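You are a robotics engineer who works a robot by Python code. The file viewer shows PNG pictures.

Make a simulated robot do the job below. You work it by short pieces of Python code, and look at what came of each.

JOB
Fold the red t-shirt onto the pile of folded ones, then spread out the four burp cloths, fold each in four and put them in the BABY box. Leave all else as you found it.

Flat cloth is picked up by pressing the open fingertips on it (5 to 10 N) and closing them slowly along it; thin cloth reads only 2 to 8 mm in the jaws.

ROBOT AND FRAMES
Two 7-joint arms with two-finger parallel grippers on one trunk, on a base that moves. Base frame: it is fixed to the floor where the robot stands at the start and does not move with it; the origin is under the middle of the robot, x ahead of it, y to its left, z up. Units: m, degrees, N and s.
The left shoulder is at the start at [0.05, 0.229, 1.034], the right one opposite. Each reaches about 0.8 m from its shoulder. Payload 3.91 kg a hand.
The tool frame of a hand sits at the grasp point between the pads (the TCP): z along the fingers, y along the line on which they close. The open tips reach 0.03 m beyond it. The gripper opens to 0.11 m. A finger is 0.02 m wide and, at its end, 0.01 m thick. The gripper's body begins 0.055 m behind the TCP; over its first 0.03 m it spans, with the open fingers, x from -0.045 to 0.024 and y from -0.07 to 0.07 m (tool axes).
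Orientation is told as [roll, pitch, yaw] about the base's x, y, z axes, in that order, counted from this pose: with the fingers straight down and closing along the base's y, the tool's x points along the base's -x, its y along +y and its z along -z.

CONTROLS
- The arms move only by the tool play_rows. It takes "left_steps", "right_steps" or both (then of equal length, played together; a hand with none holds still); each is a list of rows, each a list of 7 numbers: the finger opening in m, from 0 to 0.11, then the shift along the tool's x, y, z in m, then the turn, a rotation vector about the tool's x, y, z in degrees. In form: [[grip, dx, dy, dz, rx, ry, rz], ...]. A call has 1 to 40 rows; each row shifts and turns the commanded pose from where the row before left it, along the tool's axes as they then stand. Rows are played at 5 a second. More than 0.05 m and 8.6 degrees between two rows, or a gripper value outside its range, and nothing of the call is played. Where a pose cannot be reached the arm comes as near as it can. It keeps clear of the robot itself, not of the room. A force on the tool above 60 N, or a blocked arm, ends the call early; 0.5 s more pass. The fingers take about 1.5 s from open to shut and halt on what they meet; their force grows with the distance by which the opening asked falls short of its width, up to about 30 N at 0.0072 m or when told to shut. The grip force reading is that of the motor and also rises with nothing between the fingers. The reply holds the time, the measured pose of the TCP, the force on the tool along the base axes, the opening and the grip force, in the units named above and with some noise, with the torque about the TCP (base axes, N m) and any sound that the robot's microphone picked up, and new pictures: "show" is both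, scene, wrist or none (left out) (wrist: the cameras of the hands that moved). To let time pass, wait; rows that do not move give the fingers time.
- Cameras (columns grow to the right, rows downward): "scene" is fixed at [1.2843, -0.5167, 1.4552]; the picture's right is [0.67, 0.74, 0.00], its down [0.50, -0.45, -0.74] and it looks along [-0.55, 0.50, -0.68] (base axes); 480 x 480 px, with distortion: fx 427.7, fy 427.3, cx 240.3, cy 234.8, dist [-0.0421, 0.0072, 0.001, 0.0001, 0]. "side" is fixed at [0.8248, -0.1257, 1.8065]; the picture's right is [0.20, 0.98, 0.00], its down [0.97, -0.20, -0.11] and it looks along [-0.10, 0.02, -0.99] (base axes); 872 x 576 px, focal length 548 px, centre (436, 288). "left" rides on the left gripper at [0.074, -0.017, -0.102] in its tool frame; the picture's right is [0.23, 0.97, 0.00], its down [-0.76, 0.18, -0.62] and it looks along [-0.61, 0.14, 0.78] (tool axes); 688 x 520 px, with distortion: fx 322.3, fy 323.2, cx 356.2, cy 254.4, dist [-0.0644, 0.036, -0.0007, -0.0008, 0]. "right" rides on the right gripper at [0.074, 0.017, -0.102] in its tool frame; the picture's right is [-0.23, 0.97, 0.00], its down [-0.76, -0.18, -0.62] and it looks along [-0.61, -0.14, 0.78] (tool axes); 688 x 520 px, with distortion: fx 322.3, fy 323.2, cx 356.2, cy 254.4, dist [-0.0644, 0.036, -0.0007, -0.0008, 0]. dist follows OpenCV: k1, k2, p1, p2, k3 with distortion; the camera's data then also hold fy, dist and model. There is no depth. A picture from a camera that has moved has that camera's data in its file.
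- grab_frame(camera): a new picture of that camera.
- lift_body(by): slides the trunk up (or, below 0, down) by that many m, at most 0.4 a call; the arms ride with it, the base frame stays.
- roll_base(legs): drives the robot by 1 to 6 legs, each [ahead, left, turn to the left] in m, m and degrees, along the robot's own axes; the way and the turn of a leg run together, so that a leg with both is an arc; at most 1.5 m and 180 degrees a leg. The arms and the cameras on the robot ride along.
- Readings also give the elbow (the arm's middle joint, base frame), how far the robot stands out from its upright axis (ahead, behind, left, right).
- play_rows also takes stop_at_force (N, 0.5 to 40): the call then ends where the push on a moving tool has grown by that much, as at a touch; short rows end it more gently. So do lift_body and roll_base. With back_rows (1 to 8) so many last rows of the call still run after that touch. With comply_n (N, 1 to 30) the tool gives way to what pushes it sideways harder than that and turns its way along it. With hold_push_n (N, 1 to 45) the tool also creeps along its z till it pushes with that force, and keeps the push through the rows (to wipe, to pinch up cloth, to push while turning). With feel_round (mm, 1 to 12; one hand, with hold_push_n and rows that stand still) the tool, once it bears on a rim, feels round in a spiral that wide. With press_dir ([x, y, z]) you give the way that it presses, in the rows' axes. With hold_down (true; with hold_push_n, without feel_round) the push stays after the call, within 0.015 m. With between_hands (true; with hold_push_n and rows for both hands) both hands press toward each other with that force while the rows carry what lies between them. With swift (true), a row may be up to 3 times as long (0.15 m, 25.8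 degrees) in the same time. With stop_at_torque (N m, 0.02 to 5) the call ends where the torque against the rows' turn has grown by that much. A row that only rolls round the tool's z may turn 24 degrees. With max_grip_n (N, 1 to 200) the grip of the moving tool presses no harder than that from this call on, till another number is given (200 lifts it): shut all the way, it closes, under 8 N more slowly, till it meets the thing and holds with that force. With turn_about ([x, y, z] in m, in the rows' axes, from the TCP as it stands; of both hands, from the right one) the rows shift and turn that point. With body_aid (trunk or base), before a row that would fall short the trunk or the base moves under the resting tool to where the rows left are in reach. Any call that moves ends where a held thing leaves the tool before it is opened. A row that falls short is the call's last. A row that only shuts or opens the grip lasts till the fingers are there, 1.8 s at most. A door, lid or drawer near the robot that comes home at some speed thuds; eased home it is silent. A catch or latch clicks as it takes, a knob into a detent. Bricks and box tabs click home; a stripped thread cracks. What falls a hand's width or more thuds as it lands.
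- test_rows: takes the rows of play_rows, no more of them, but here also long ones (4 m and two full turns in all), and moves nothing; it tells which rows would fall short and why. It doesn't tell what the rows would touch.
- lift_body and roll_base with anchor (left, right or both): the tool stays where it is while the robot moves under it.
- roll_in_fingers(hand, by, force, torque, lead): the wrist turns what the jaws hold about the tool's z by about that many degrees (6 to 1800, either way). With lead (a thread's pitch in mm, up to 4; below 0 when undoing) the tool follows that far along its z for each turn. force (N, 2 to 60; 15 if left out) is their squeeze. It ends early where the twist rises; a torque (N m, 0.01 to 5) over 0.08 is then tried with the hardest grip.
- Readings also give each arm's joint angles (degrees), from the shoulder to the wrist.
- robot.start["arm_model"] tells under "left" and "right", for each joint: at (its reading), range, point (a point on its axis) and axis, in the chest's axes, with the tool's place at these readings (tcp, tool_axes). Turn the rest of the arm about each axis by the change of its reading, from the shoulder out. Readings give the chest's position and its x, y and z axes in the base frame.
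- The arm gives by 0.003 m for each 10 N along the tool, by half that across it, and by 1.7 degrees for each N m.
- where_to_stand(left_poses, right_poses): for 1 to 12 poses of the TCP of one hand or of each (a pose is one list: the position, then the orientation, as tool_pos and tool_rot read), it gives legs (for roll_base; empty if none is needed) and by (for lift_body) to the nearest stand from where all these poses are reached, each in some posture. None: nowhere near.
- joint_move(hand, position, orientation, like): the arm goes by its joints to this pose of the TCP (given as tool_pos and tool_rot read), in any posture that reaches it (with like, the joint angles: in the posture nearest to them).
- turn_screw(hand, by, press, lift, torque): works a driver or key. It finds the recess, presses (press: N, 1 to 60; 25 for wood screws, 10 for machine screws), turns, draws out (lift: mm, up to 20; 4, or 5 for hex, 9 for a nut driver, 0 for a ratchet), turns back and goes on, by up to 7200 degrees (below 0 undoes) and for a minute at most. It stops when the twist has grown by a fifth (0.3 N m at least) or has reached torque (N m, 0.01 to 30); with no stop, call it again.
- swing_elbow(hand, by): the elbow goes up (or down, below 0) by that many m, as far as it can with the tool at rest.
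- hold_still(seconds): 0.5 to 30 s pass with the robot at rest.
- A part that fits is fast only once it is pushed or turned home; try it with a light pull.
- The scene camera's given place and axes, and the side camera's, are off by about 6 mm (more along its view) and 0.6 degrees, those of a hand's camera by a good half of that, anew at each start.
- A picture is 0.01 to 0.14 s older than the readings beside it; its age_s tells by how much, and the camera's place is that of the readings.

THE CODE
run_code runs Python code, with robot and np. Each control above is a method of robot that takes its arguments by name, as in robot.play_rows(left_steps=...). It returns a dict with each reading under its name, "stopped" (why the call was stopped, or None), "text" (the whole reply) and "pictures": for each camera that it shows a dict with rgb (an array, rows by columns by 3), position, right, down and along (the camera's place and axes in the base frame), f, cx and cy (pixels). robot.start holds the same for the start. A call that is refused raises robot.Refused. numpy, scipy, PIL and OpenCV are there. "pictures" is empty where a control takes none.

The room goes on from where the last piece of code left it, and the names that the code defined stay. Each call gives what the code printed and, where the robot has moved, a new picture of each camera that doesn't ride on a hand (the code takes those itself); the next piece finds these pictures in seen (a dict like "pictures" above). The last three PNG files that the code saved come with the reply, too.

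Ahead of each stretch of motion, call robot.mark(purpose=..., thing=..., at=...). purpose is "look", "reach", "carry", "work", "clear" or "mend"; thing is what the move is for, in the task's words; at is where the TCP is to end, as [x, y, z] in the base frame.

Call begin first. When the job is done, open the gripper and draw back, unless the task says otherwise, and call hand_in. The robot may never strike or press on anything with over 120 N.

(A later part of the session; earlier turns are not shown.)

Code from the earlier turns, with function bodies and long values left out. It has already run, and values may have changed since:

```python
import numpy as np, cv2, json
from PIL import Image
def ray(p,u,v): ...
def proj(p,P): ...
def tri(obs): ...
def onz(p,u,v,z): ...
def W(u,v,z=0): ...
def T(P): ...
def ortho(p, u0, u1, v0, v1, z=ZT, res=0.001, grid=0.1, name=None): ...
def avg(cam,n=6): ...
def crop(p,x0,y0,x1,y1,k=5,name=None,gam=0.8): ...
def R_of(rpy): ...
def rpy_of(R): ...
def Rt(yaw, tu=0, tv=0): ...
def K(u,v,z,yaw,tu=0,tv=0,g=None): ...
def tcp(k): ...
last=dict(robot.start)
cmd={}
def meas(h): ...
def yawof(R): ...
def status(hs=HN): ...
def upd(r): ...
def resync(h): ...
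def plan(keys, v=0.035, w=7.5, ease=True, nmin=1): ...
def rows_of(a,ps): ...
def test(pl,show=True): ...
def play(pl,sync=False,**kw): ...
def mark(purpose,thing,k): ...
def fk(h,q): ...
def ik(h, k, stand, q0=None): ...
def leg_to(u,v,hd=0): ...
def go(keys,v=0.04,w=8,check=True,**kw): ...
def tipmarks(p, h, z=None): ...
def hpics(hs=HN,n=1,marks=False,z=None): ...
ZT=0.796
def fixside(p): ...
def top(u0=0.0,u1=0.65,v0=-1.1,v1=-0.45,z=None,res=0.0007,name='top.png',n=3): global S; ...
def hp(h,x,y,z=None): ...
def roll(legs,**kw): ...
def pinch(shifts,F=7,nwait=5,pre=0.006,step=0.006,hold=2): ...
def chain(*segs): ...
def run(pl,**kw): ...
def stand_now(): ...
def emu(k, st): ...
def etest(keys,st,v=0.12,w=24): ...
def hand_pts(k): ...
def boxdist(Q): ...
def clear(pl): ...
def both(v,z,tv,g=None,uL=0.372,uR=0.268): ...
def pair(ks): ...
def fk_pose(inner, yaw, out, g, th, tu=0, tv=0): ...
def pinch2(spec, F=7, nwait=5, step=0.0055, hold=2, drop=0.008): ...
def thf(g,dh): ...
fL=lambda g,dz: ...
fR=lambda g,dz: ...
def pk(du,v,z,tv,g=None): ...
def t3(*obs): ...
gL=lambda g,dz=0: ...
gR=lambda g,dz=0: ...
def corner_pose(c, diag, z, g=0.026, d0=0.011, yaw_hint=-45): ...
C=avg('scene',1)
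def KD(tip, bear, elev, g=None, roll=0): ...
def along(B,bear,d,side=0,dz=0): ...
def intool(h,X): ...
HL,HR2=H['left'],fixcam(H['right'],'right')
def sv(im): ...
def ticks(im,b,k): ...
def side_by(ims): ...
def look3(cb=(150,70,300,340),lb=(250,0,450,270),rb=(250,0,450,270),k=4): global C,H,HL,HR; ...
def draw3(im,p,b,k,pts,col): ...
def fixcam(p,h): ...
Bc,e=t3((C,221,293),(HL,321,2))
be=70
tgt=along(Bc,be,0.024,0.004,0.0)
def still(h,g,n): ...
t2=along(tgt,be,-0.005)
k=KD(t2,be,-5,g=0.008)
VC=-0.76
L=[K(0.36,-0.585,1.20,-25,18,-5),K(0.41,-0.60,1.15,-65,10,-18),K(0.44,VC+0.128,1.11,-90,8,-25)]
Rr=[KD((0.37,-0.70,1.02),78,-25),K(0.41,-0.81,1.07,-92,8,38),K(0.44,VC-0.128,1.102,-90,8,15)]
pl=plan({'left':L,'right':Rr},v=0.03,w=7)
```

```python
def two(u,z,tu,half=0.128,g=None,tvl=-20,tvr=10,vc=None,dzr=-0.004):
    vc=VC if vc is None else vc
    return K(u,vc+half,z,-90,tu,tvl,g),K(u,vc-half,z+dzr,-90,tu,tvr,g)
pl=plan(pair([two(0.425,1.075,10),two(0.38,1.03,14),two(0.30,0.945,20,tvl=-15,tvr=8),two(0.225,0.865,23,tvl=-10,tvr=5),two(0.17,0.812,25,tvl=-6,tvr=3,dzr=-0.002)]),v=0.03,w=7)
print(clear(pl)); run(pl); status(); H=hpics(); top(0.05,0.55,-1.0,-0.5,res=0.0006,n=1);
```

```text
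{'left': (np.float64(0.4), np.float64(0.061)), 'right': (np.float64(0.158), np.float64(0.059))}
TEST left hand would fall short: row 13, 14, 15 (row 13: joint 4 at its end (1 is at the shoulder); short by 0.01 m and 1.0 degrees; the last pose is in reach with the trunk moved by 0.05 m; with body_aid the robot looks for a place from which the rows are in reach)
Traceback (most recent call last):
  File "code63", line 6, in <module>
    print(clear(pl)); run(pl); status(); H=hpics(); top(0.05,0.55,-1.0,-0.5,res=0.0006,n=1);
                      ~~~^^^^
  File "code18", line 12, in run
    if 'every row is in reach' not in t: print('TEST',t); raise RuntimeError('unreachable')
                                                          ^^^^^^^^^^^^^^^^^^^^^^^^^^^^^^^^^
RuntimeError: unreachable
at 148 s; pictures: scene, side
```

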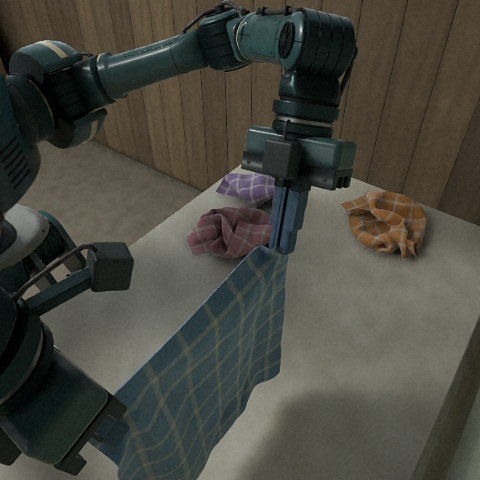

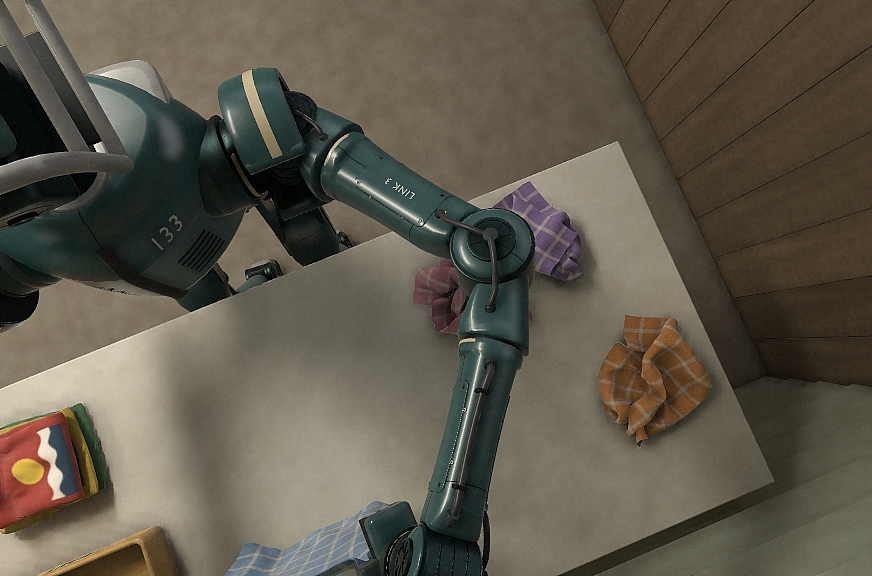

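```python
pl=plan(pair([two(0.43,1.075,10),two(0.39,1.03,12),two(0.31,0.945,15,tvl=-12,tvr=8),two(0.24,0.865,16,tvl=-5,tvr=5),two(0.185,0.812,17,tvl=-2,tvr=3,dzr=-0.002)]),v=0.03,w=7)
run(pl); status(); H=hpics(); top(0.05,0.55,-1.0,-0.5,res=0.0006,n=1);
```

```text
left tip [ 0.1835 -0.6324  0.8105] yaw -90 dir [ 0.29 -0.03 -0.96] err mm [-1.4 -0.7 -1.5] F [0.2, -1.5, 0.8] gap 0.0023 gf 29.6 q [91.3, 42.3, -121.4, 140.1, 48.7, -72.6, 17.2] elb [ 0.16 -0.35  1.13]
right tip [ 0.1849 -0.8878  0.8101] yaw -89 dir [ 0.29  0.06 -0.96] err mm [-0.1  0.2  0.1] F [0.1, -0.3, -0.5] gap 0.0019 gf 29.8 q [99.4, 32.5, -128.7, 138.4, -129.9, 65.7, 26.7] elb [ 0.19 -1.15  1.17]
t 151.4 stopped None chest [-0.1317 -0.7726  1.1349]
at 151 s; pictures: scene, side, hands.png, top.png
```

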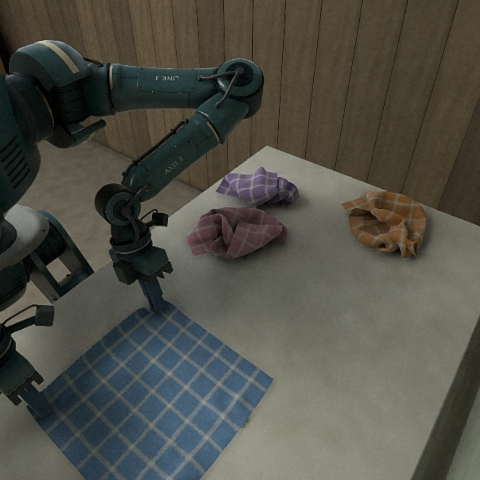

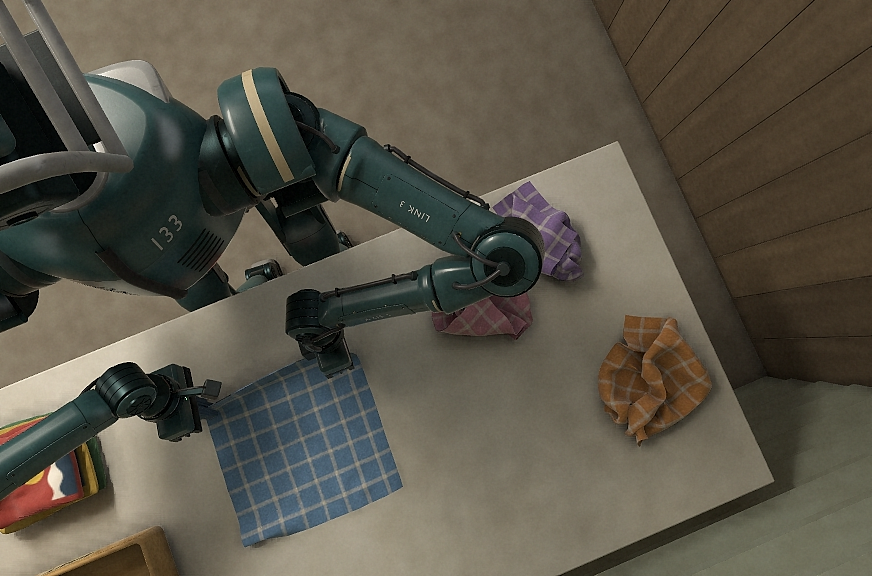

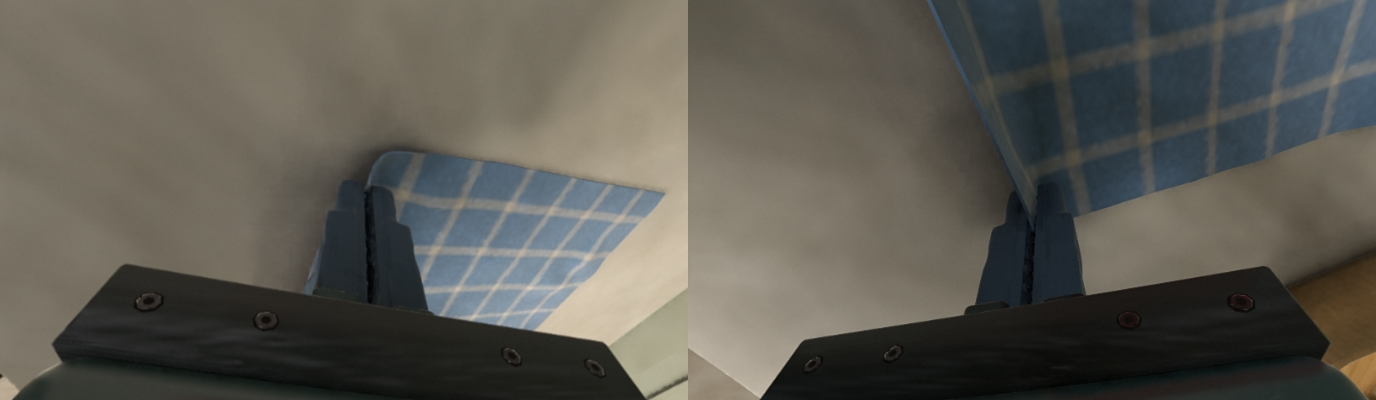

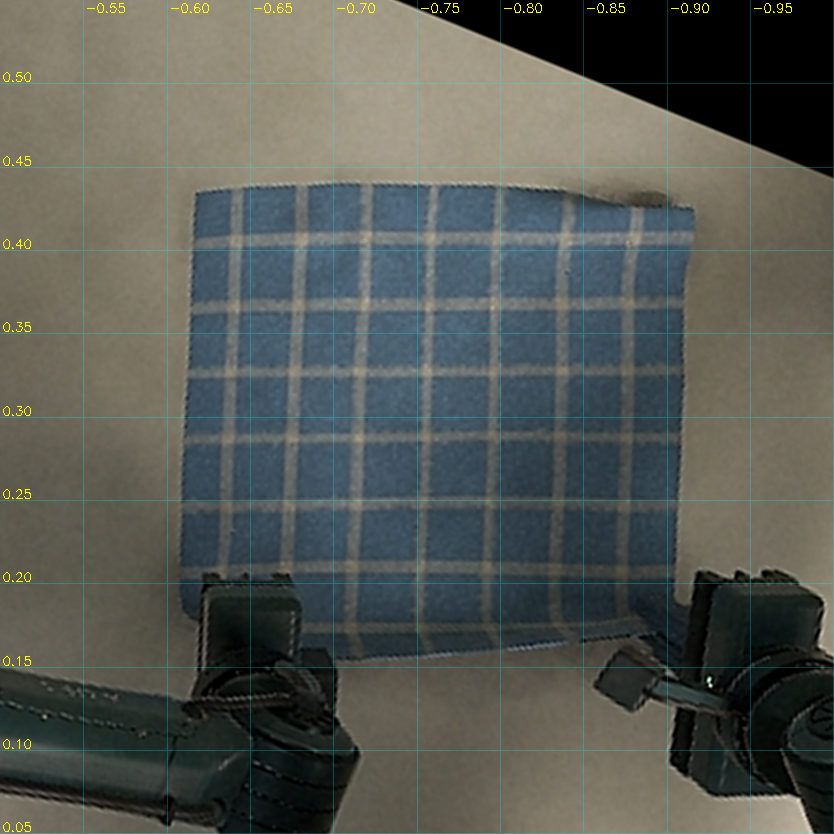

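```python
mark('clear','burp cloths (blue)',two(0.165,0.85,8)[0])
a=two(0.167,0.810,15,tvl=-2,tvr=3,dzr=0,g=0.04); b=two(0.172,0.85,8,tvl=0,tvr=0,dzr=0,g=0.04); c=two(0.24,0.875,0,half=0.131,tvl=0,tvr=0,dzr=0,g=0.04)
run(chain((pair([a]),0.005,3,False),(pair([b,c]),0.03,6,True)))
status(); top(0.05,0.55,-1.0,-0.5,res=0.0006,n=2); H=hpics()
```

```text
left tip [ 0.2387 -0.6289  0.8733] yaw -90 dir [ 0.  0. -1.] err mm [-1.3 -0.1 -1.7] F [0.3, -0.2, -0.1] gap 0.0399 gf 0.0 q [101.1, 41.6, -111.2, 121.0, 90.2, -74.2, -12.2] elb [ 0.16 -0.35  1.18]
right tip [ 0.2404 -0.8912  0.8752] yaw -90 dir [ 0.  0. -1.] err mm [ 0.4 -0.2  0.2] F [-0.2, 0.0, 0.1] gap 0.0395 gf 0.1 q [108.4, 34.3, -118.8, 119.4, -85.1, 66.8, -9.4] elb [ 0.17 -1.16  1.21]
t 153.9 stopped None chest [-0.1319 -0.7725  1.1359]
at 154 s; pictures: scene, side, top.png, hands.png
```

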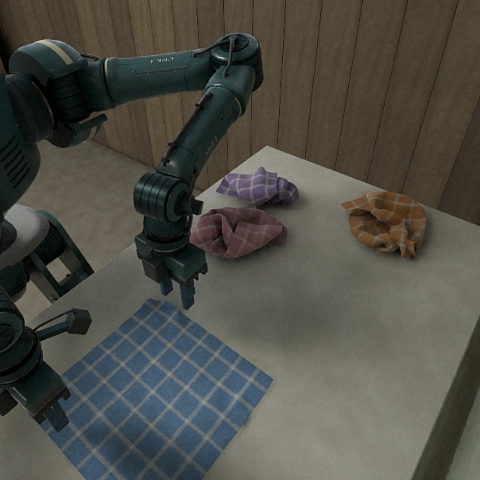

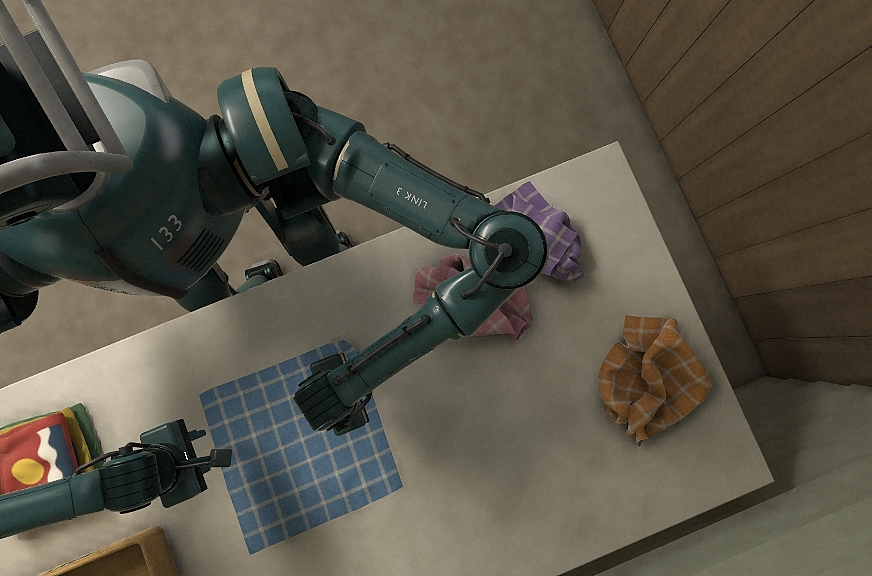

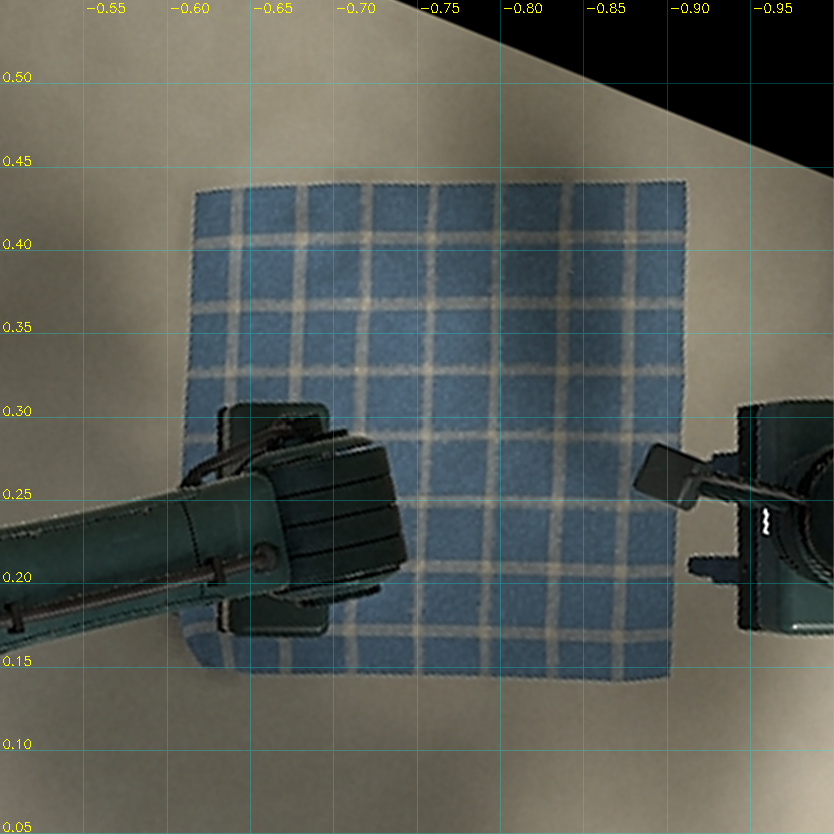

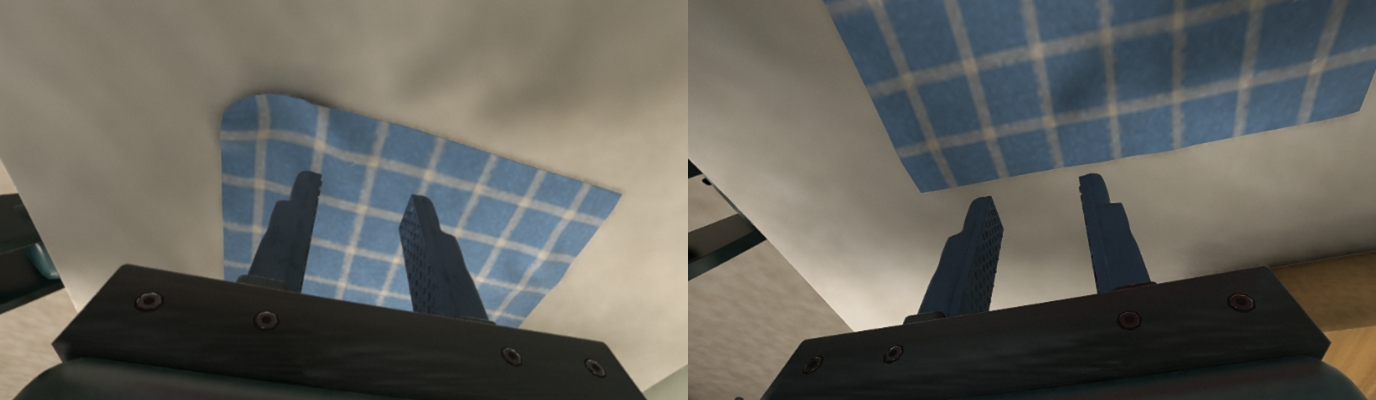

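```python
VC=-0.7595
a=two(0.287,0.835,0,half=0.1305,tvl=0,tvr=0,dzr=0,g=0.04); b=two(0.291,ZT+0.012,0,half=0.1305,tvl=0,tvr=0,dzr=0,g=0.04)
mark('reach','burp cloths (blue)',b[0]); go(pair([a,b]),v=0.03)
mark('work','burp cloths (blue)',b[0]); pinch({'left':0,'right':0},F=8,pre=0.007,nwait=4,step=0.005); status(); H=hpics(); sv(np.array(Image.open('hands.png')))
assert min(last['left_finger_gap'],last['right_finger_gap'])>0.0015
hf=0.1295
go(pair([two(0.293,0.85,0,hf,tvl=0,tvr=0,dzr=0),two(0.315,0.92,3,hf,tvl=0,tvr=0,dzr=0),two(0.365,0.955,8,hf,tvl=0,tvr=0,dzr=0)]),v=0.028); status(); H=hpics()
```

```text
left tip [ 0.2902 -0.6299  0.7982] yaw -90 dir [ 0.  0. -1.] err mm [-0.   0.1  2.5] F [-0.2, 0.6, 8.3] gap 0.0023 gf 29.9 q [92.4, 35.7, -115.0, 106.0, 85.0, -67.0, -19.3] elb [ 0.18 -0.38  1.14]
right tip [ 0.2916 -0.8904  0.7998] yaw -90 dir [ 0.01 -0.   -1.  ] err mm [ 0.1 -0.   2.5] F [0.6, -0.3, 8.5] gap 0.0023 gf 30.1 q [98.5, 28.6, -122.4, 104.5, -89.9, 60.9, -15.9] elb [ 0.2  -1.14  1.17]
t 164.6 stopped None chest [-0.1327 -0.7726  1.1347]
left tip [ 0.3641 -0.6295  0.9542] yaw -90 dir [ 0.14 -0.   -0.99] err mm [-1.   0.3 -0.8] F [0.1, -1.0, -0.2] gap 0.0023 gf 30.6 q [106.5, 35.8, -104.9, 99.3, 95.3, -79.1, -28.1] elb [ 0.17 -0.38  1.2 ]
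right tip [ 0.3647 -0.8892  0.9542] yaw -90 dir [ 0.14  0.   -0.99] err mm [-0.2 -0.3 -0.8] F [-0.2, -0.3, -0.5] gap 0.0023 gf 29.6 q [112.5, 29.7, -112.9, 97.5, -79.1, 73.2, -26.0] elb [ 0.18 -1.14  1.23]
t 166.8 stopped None chest [-0.1317 -0.7727  1.1344]
at 167 s; pictures: scene, side, p10.png, hands.png
```

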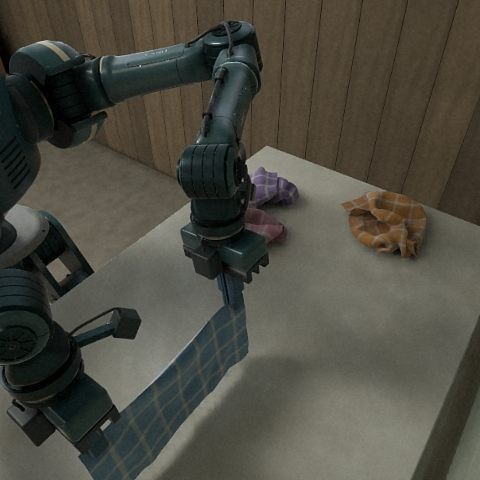

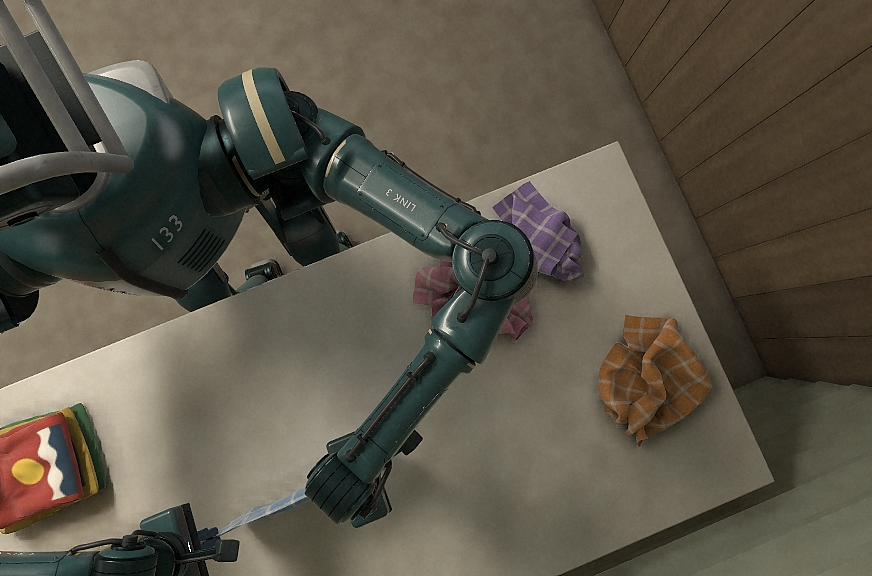

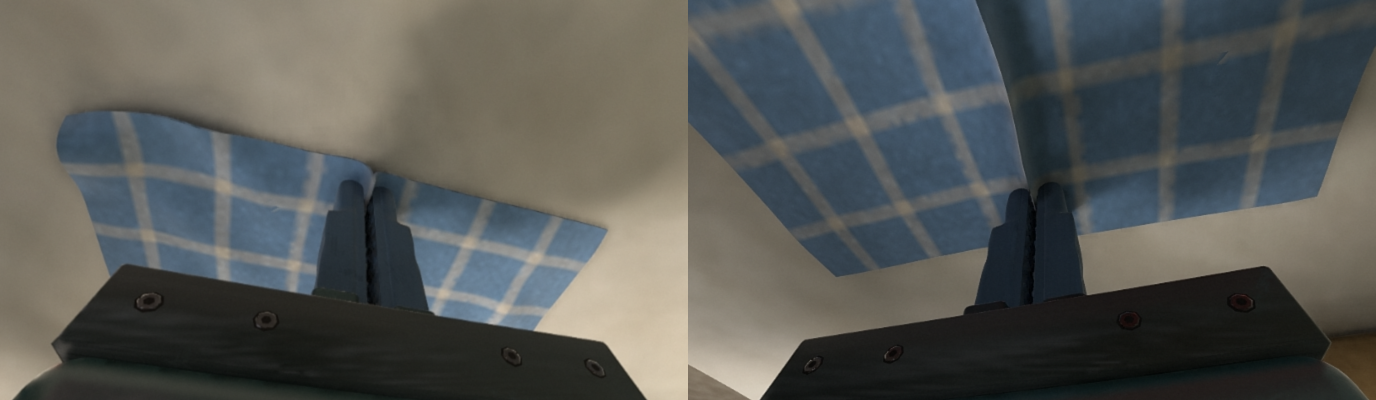

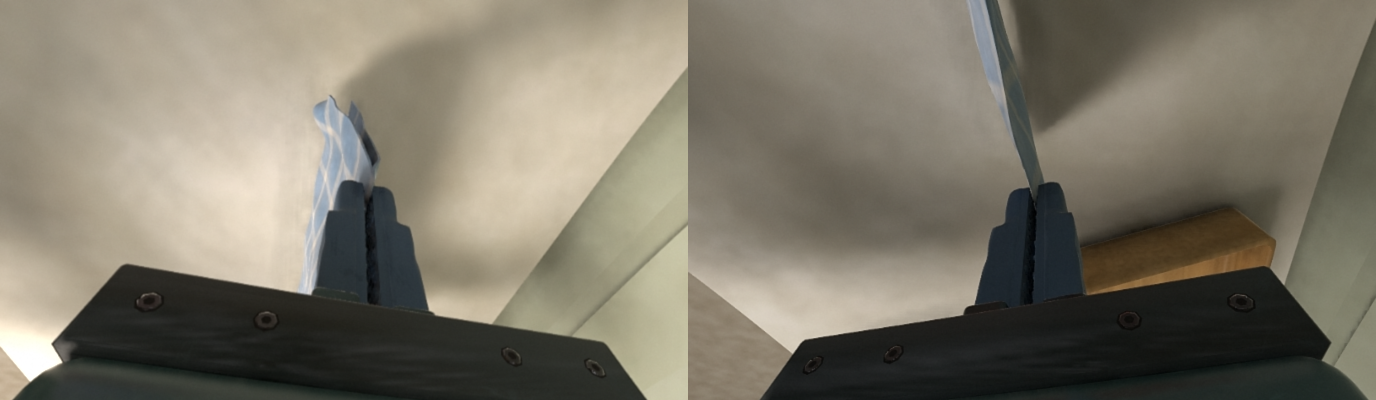

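```python
def T2(u,z,tu,g=None): return two(u,z,tu,hf,g=g,tvl=0,tvr=0,dzr=0)
mark('work','burp cloths (blue)',T2(0.195,0.81,17)[0])
run(plan(pair([T2(0.335,0.932,10),T2(0.295,0.905,13),T2(0.245,0.858,16),T2(0.198,0.812,18)]),v=0.025,w=7))
mark('clear','burp cloths (blue)',T2(0.19,0.87,5)[0])
run(chain((pair([T2(0.182,0.811,16,0.036)]),0.005,3,False),({'left':[K(0.186,VC+hf,0.85,-90,8,0,0.04),K(0.24,-0.57,0.93,-80,0,0,0.04)],'right':[K(0.186,VC-hf,0.85,-90,8,0,0.04),K(0.235,-0.84,0.885,-50,0,0,0.045)]},0.035,8,True)))
status(); top(0.05,0.55,-1.0,-0.5,res=0.0006,n=2); H=hpics()
```

```text
left tip [ 0.2397 -0.569   0.9293] yaw -80 dir [ 0. -0. -1.] err mm [-0.5  1.  -0.7] F [0.5, -0.3, -0.3] gap 0.0399 gf 0.0 q [108.4, 54.5, -108.4, 124.0, 96.9, -81.3, -13.0] elb [ 0.11 -0.3   1.19]
right tip [ 0.234  -0.8403  0.8837] yaw -50 dir [-0. -0. -1.] err mm [-0.9 -0.5 -1.3] F [-0.1, -0.1, 0.3] gap 0.0456 gf 0.0 q [108.6, 24.6, -116.2, 116.1, -81.7, 66.8, -44.2] elb [ 0.19 -1.11  1.22]
t 173.1 stopped None chest [-0.1319 -0.7726  1.1357]
at 173 s; pictures: scene, side, top.png, hands.png
```

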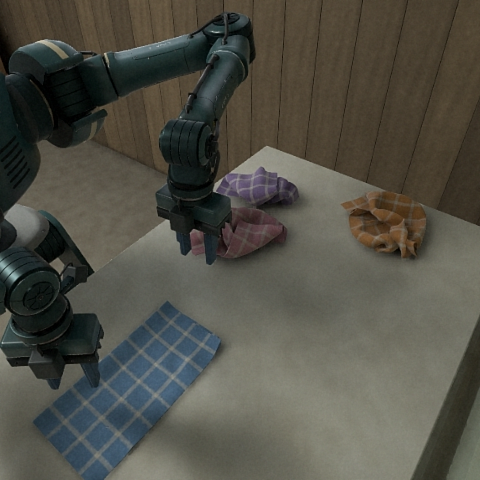

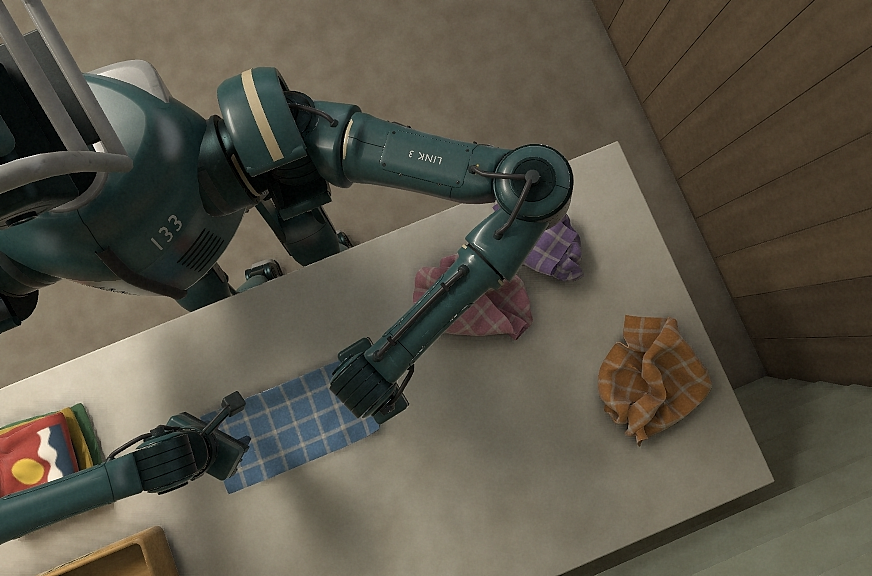

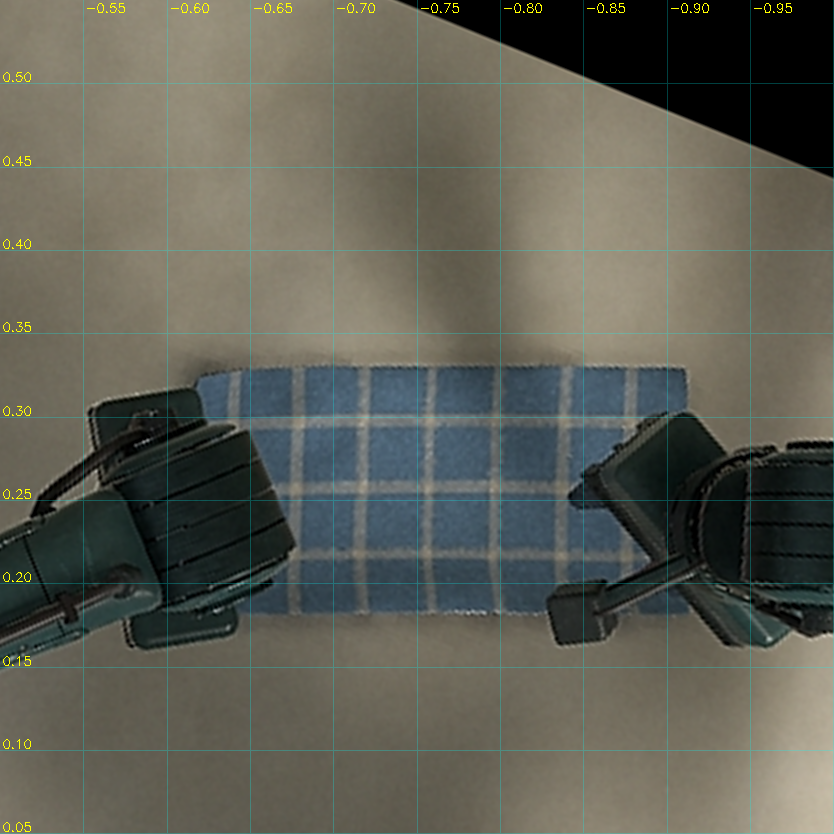

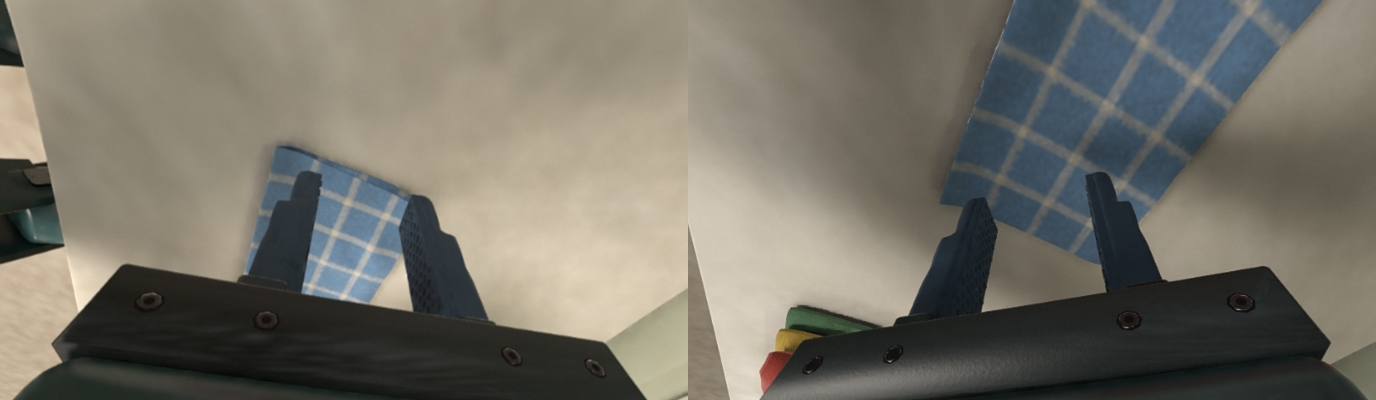

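```python
kP=K(0.256,-0.7615,ZT+0.014,0,g=0.045)
mark('reach','burp cloths (blue)',kP); go({'right':[K(0.254,-0.768,0.84,-5,g=0.045),kP]},v=0.03)
mark('work','burp cloths (blue)',kP); pinch({'right':0},F=8,pre=0.007,nwait=4,step=0.005); status(['right']); H=hpics(['right'])
```

```text
right tip [ 0.2557 -0.7619  0.8003] yaw 0 dir [ 0. -0. -1.] err mm [-0.1 -0.3  2.4] F [-0.4, -1.7, 8.0] gap 0.0023 gf 30.0 q [94.3, 8.7, -116.2, 98.0, -89.0, 64.3, -92.0] elb [ 0.23 -1.03  1.15]
t 178.6 stopped None chest [-0.1324 -0.7727  1.1357]
at 179 s; pictures: scene, side, hands.png
```

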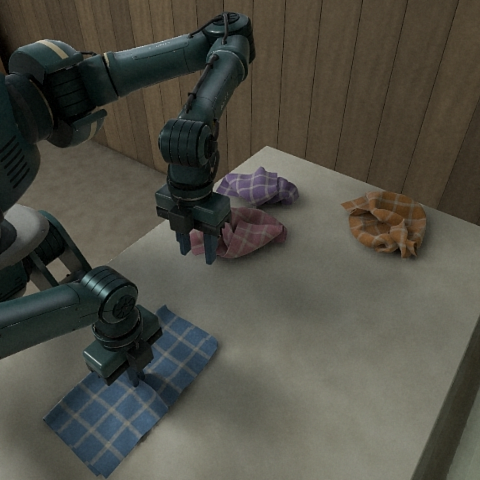

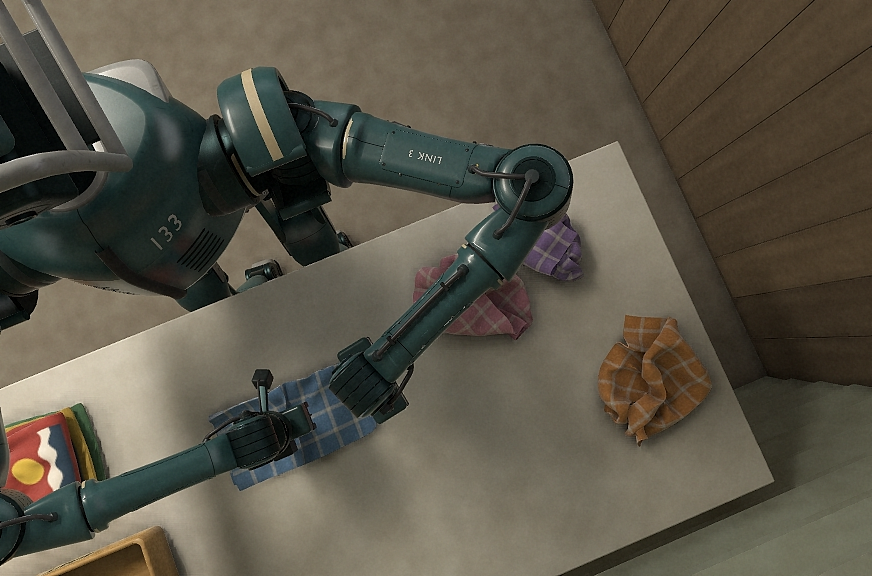

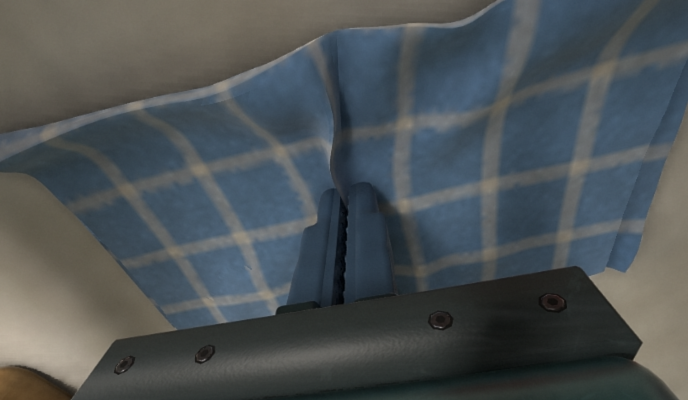

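```python
mark('mend','burp cloths (blue)',kP)
k=dict(cmd['right']); k['tip']=k['tip']+np.array([0,0,0.001])
ps=[dict(k,g=g) for g in (0.008,0.016,0.024,0.032,0.039,0.045,0.045)]
ps+=[K(0.255,-0.7615,0.812,0,g=0.045),K(0.24,-0.7615,0.828,0,g=0.058),K(0.222,-0.7615,0.835,0,g=0.07),K(0.212,-0.7615,0.835,0,g=0.07)]
play({'right':ps}); status(['right']); H=hpics(['right']); top(0.1,0.4,-0.95,-0.55,res=0.0005,n=2);
```

```text
right tip [ 0.2123 -0.762   0.8347] yaw -0 dir [ 0.  0. -1.] err mm [ 0.3 -0.4 -0.3] F [0.0, 0.2, 0.2] gap 0.0703 gf 0.1 q [98.7, 10.1, -113.6, 108.9, -88.8, 66.4, -83.0] elb [ 0.22 -1.04  1.17]
t 182.7 stopped None chest [-0.1318 -0.7725  1.1357]
at 183 s; pictures: scene, side, hands.png, top.png
```

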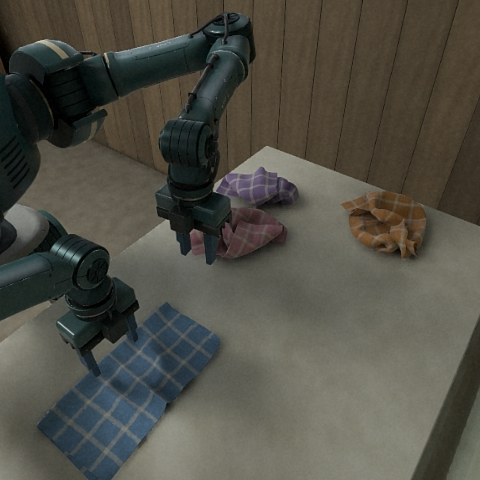

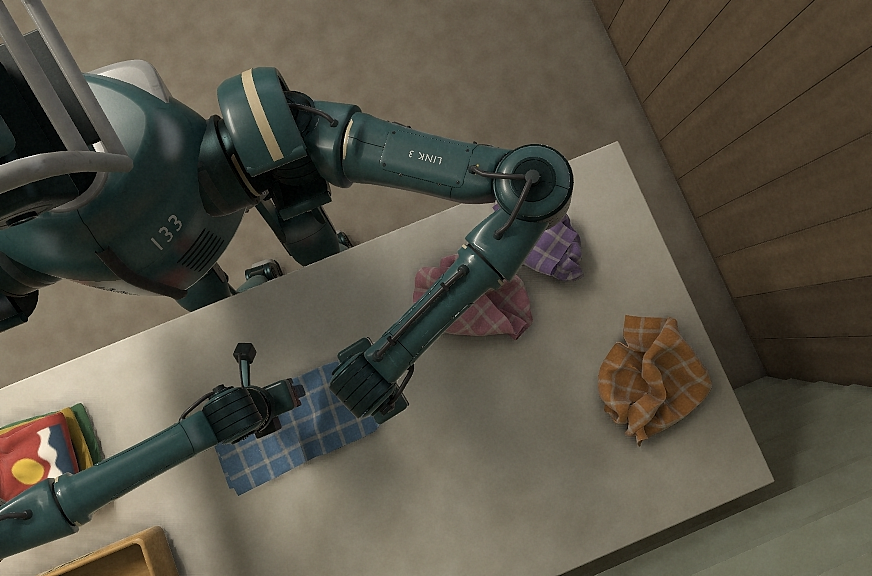

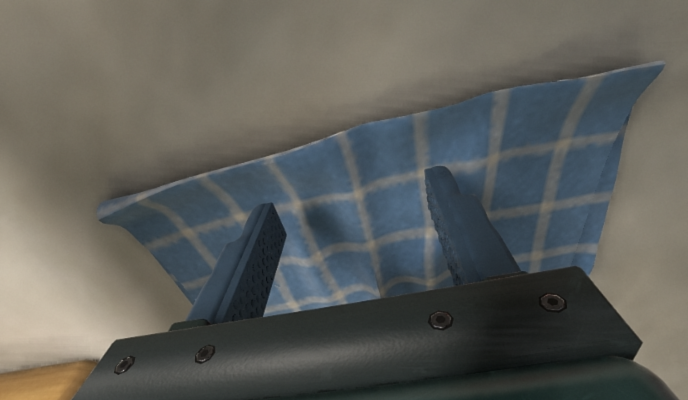

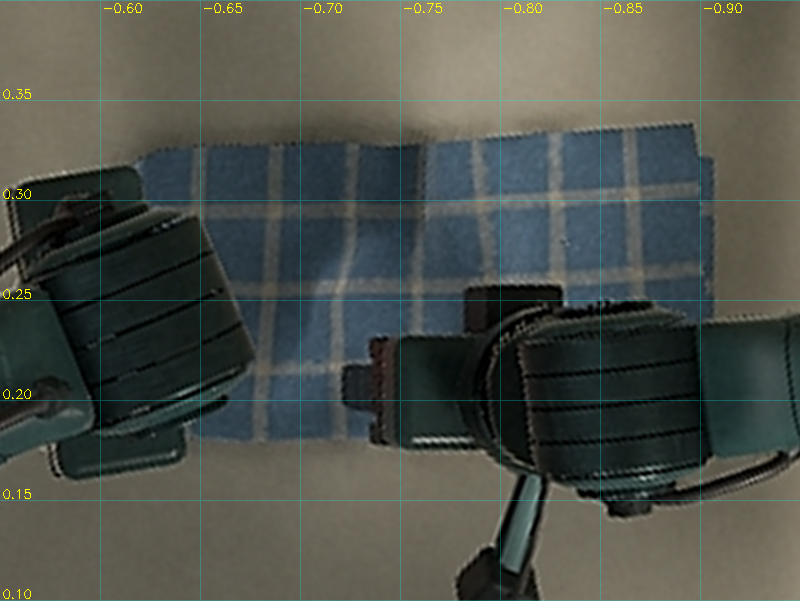

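```python
print(hp('right',345,131),hp('right',272,156),hp('right',420,113))
kE=K(0.187,-0.7615,ZT+0.016,0,g=0.09)
mark('work','burp cloths (blue)',kE); go({'right':[K(0.19,-0.7615,0.828,0,g=0.09),kE]},v=0.012)
pinch({'right':0},F=7,pre=0.008,nwait=4,step=0.0075); status(['right']); H=hpics(['right']); C=avg('scene',2); sv(ticks(crop(C,20,280,250,480,5),(20,280,250,480),5))
```

```text
[ 0.1873 -0.7614  0.799 ] [ 0.1908 -0.8029  0.799 ] [ 0.1872 -0.7228  0.799 ]
right tip [ 0.187  -0.761   0.7998] yaw 0 dir [-0.  0. -1.] err mm [-0.1 -0.1  2.9] F [-0.6, -0.6, 9.5] gap 0.0023 gf 30.3 q [94.9, 8.2, -116.8, 111.0, -95.0, 63.8, -77.2] elb [ 0.23 -1.03  1.15]
t 190.5 stopped None chest [-0.1321 -0.7726  1.1358]
at 191 s; pictures: scene, side, hands.png, p11.png
```

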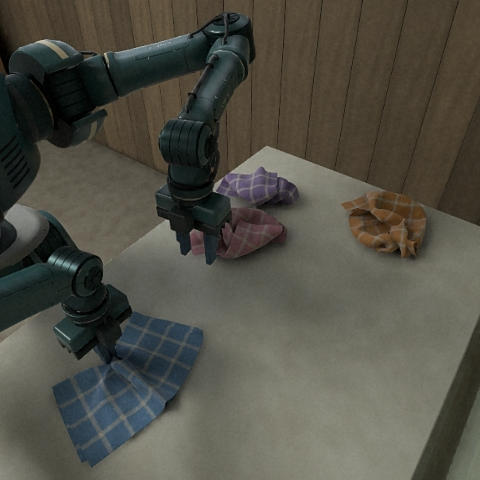

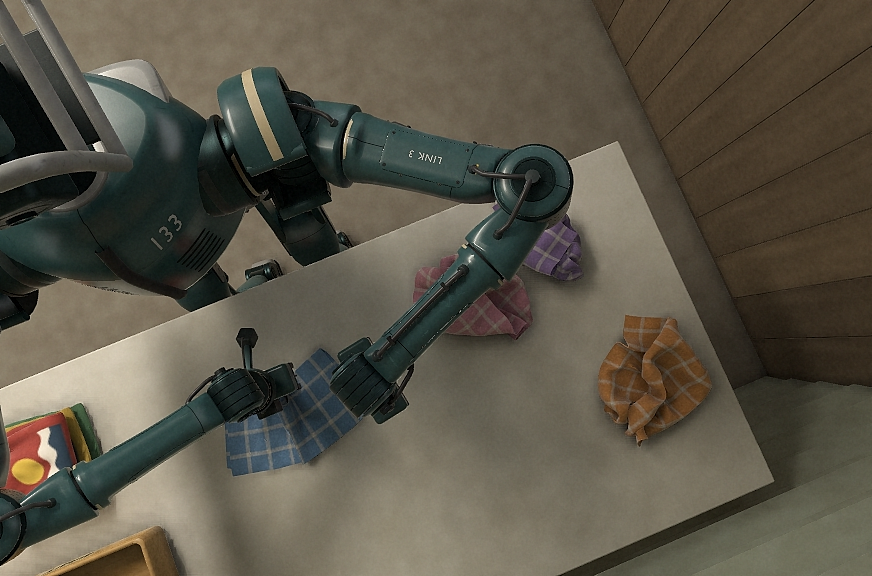

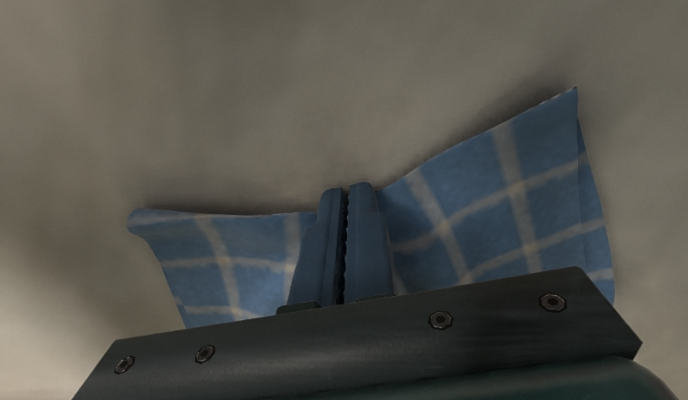

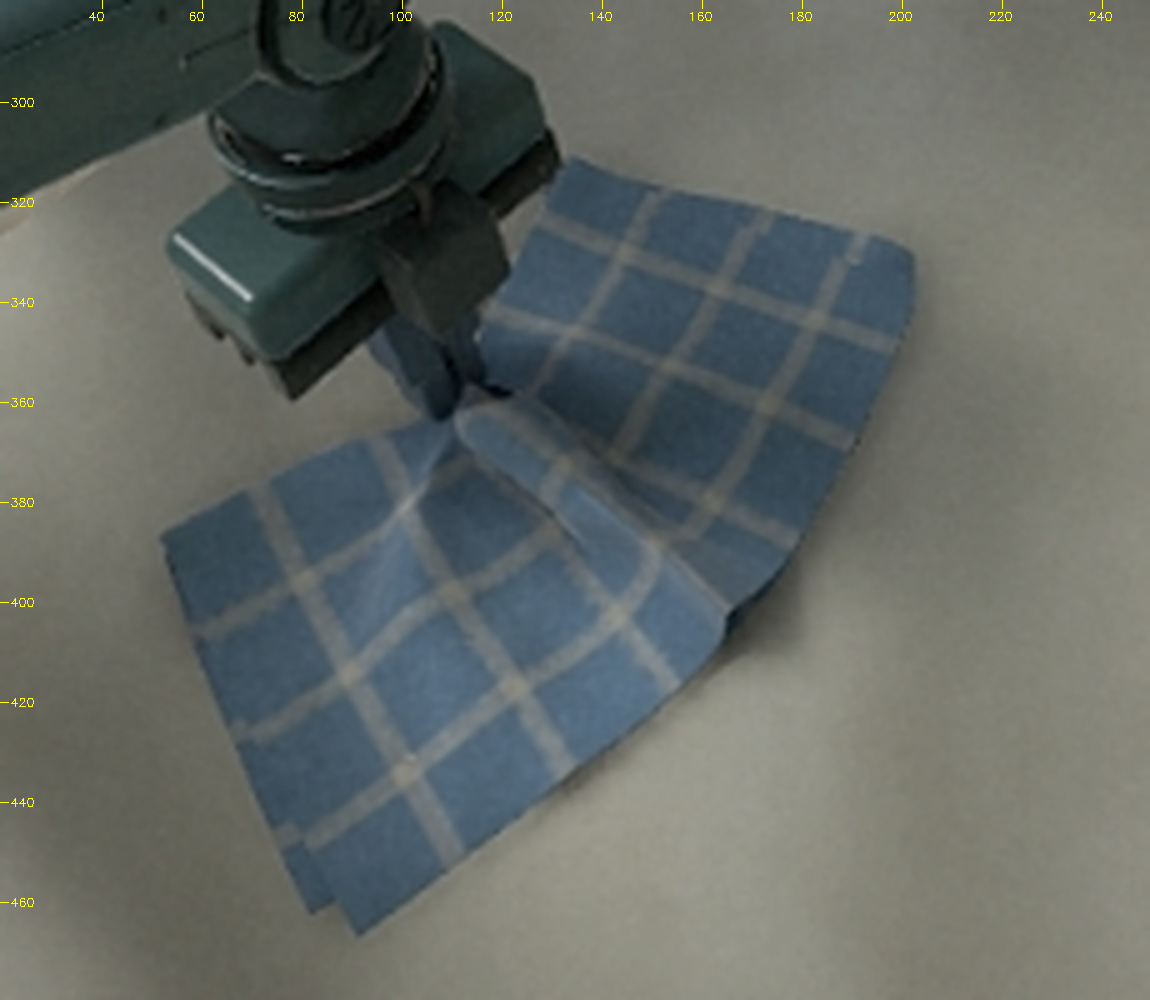

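```python
k=K(0.186,-0.761,0.803,0,g=0.0)
mark('reach','burp cloths (blue)',K(0.26,-0.7615,0.80,0))
play({'right':[k,dict(k,g=0.012),K(0.184,-0.761,0.806,0,g=0.022),K(0.183,-0.761,0.825,0,g=0.03),K(0.195,-0.761,0.848,0,g=0.04),K(0.218,-0.761,0.858,0,g=0.05),K(0.228,-0.761,0.858,0,g=0.05)]})
status(['right']); H={'right':fixcam(avg('right',2),'right')}; C=avg('scene',2); S=fixside(avg('side',2))
sv(side_by([ticks(crop(C,40,300,220,480,5),(40,300,220,480),5),ticks(crop(H['right'],170,60,530,300,3),(170,60,530,300),3)])); top(0.1,0.4,-0.95,-0.55,res=0.0005,n=2);
```

```text
right tip [ 0.2276 -0.7615  0.8584] yaw 0 dir [-0.  0. -1.] err mm [-0.3 -0.5  0.4] F [-0.3, 0.0, 0.4] gap 0.0498 gf 0.1 q [99.9, 11.4, -110.5, 107.0, -85.7, 69.4, -87.0] elb [ 0.22 -1.04  1.18]
t 192.5 stopped None chest [-0.1319 -0.7725  1.1357]
at 193 s; pictures: scene, side, p12.png, top.png
```

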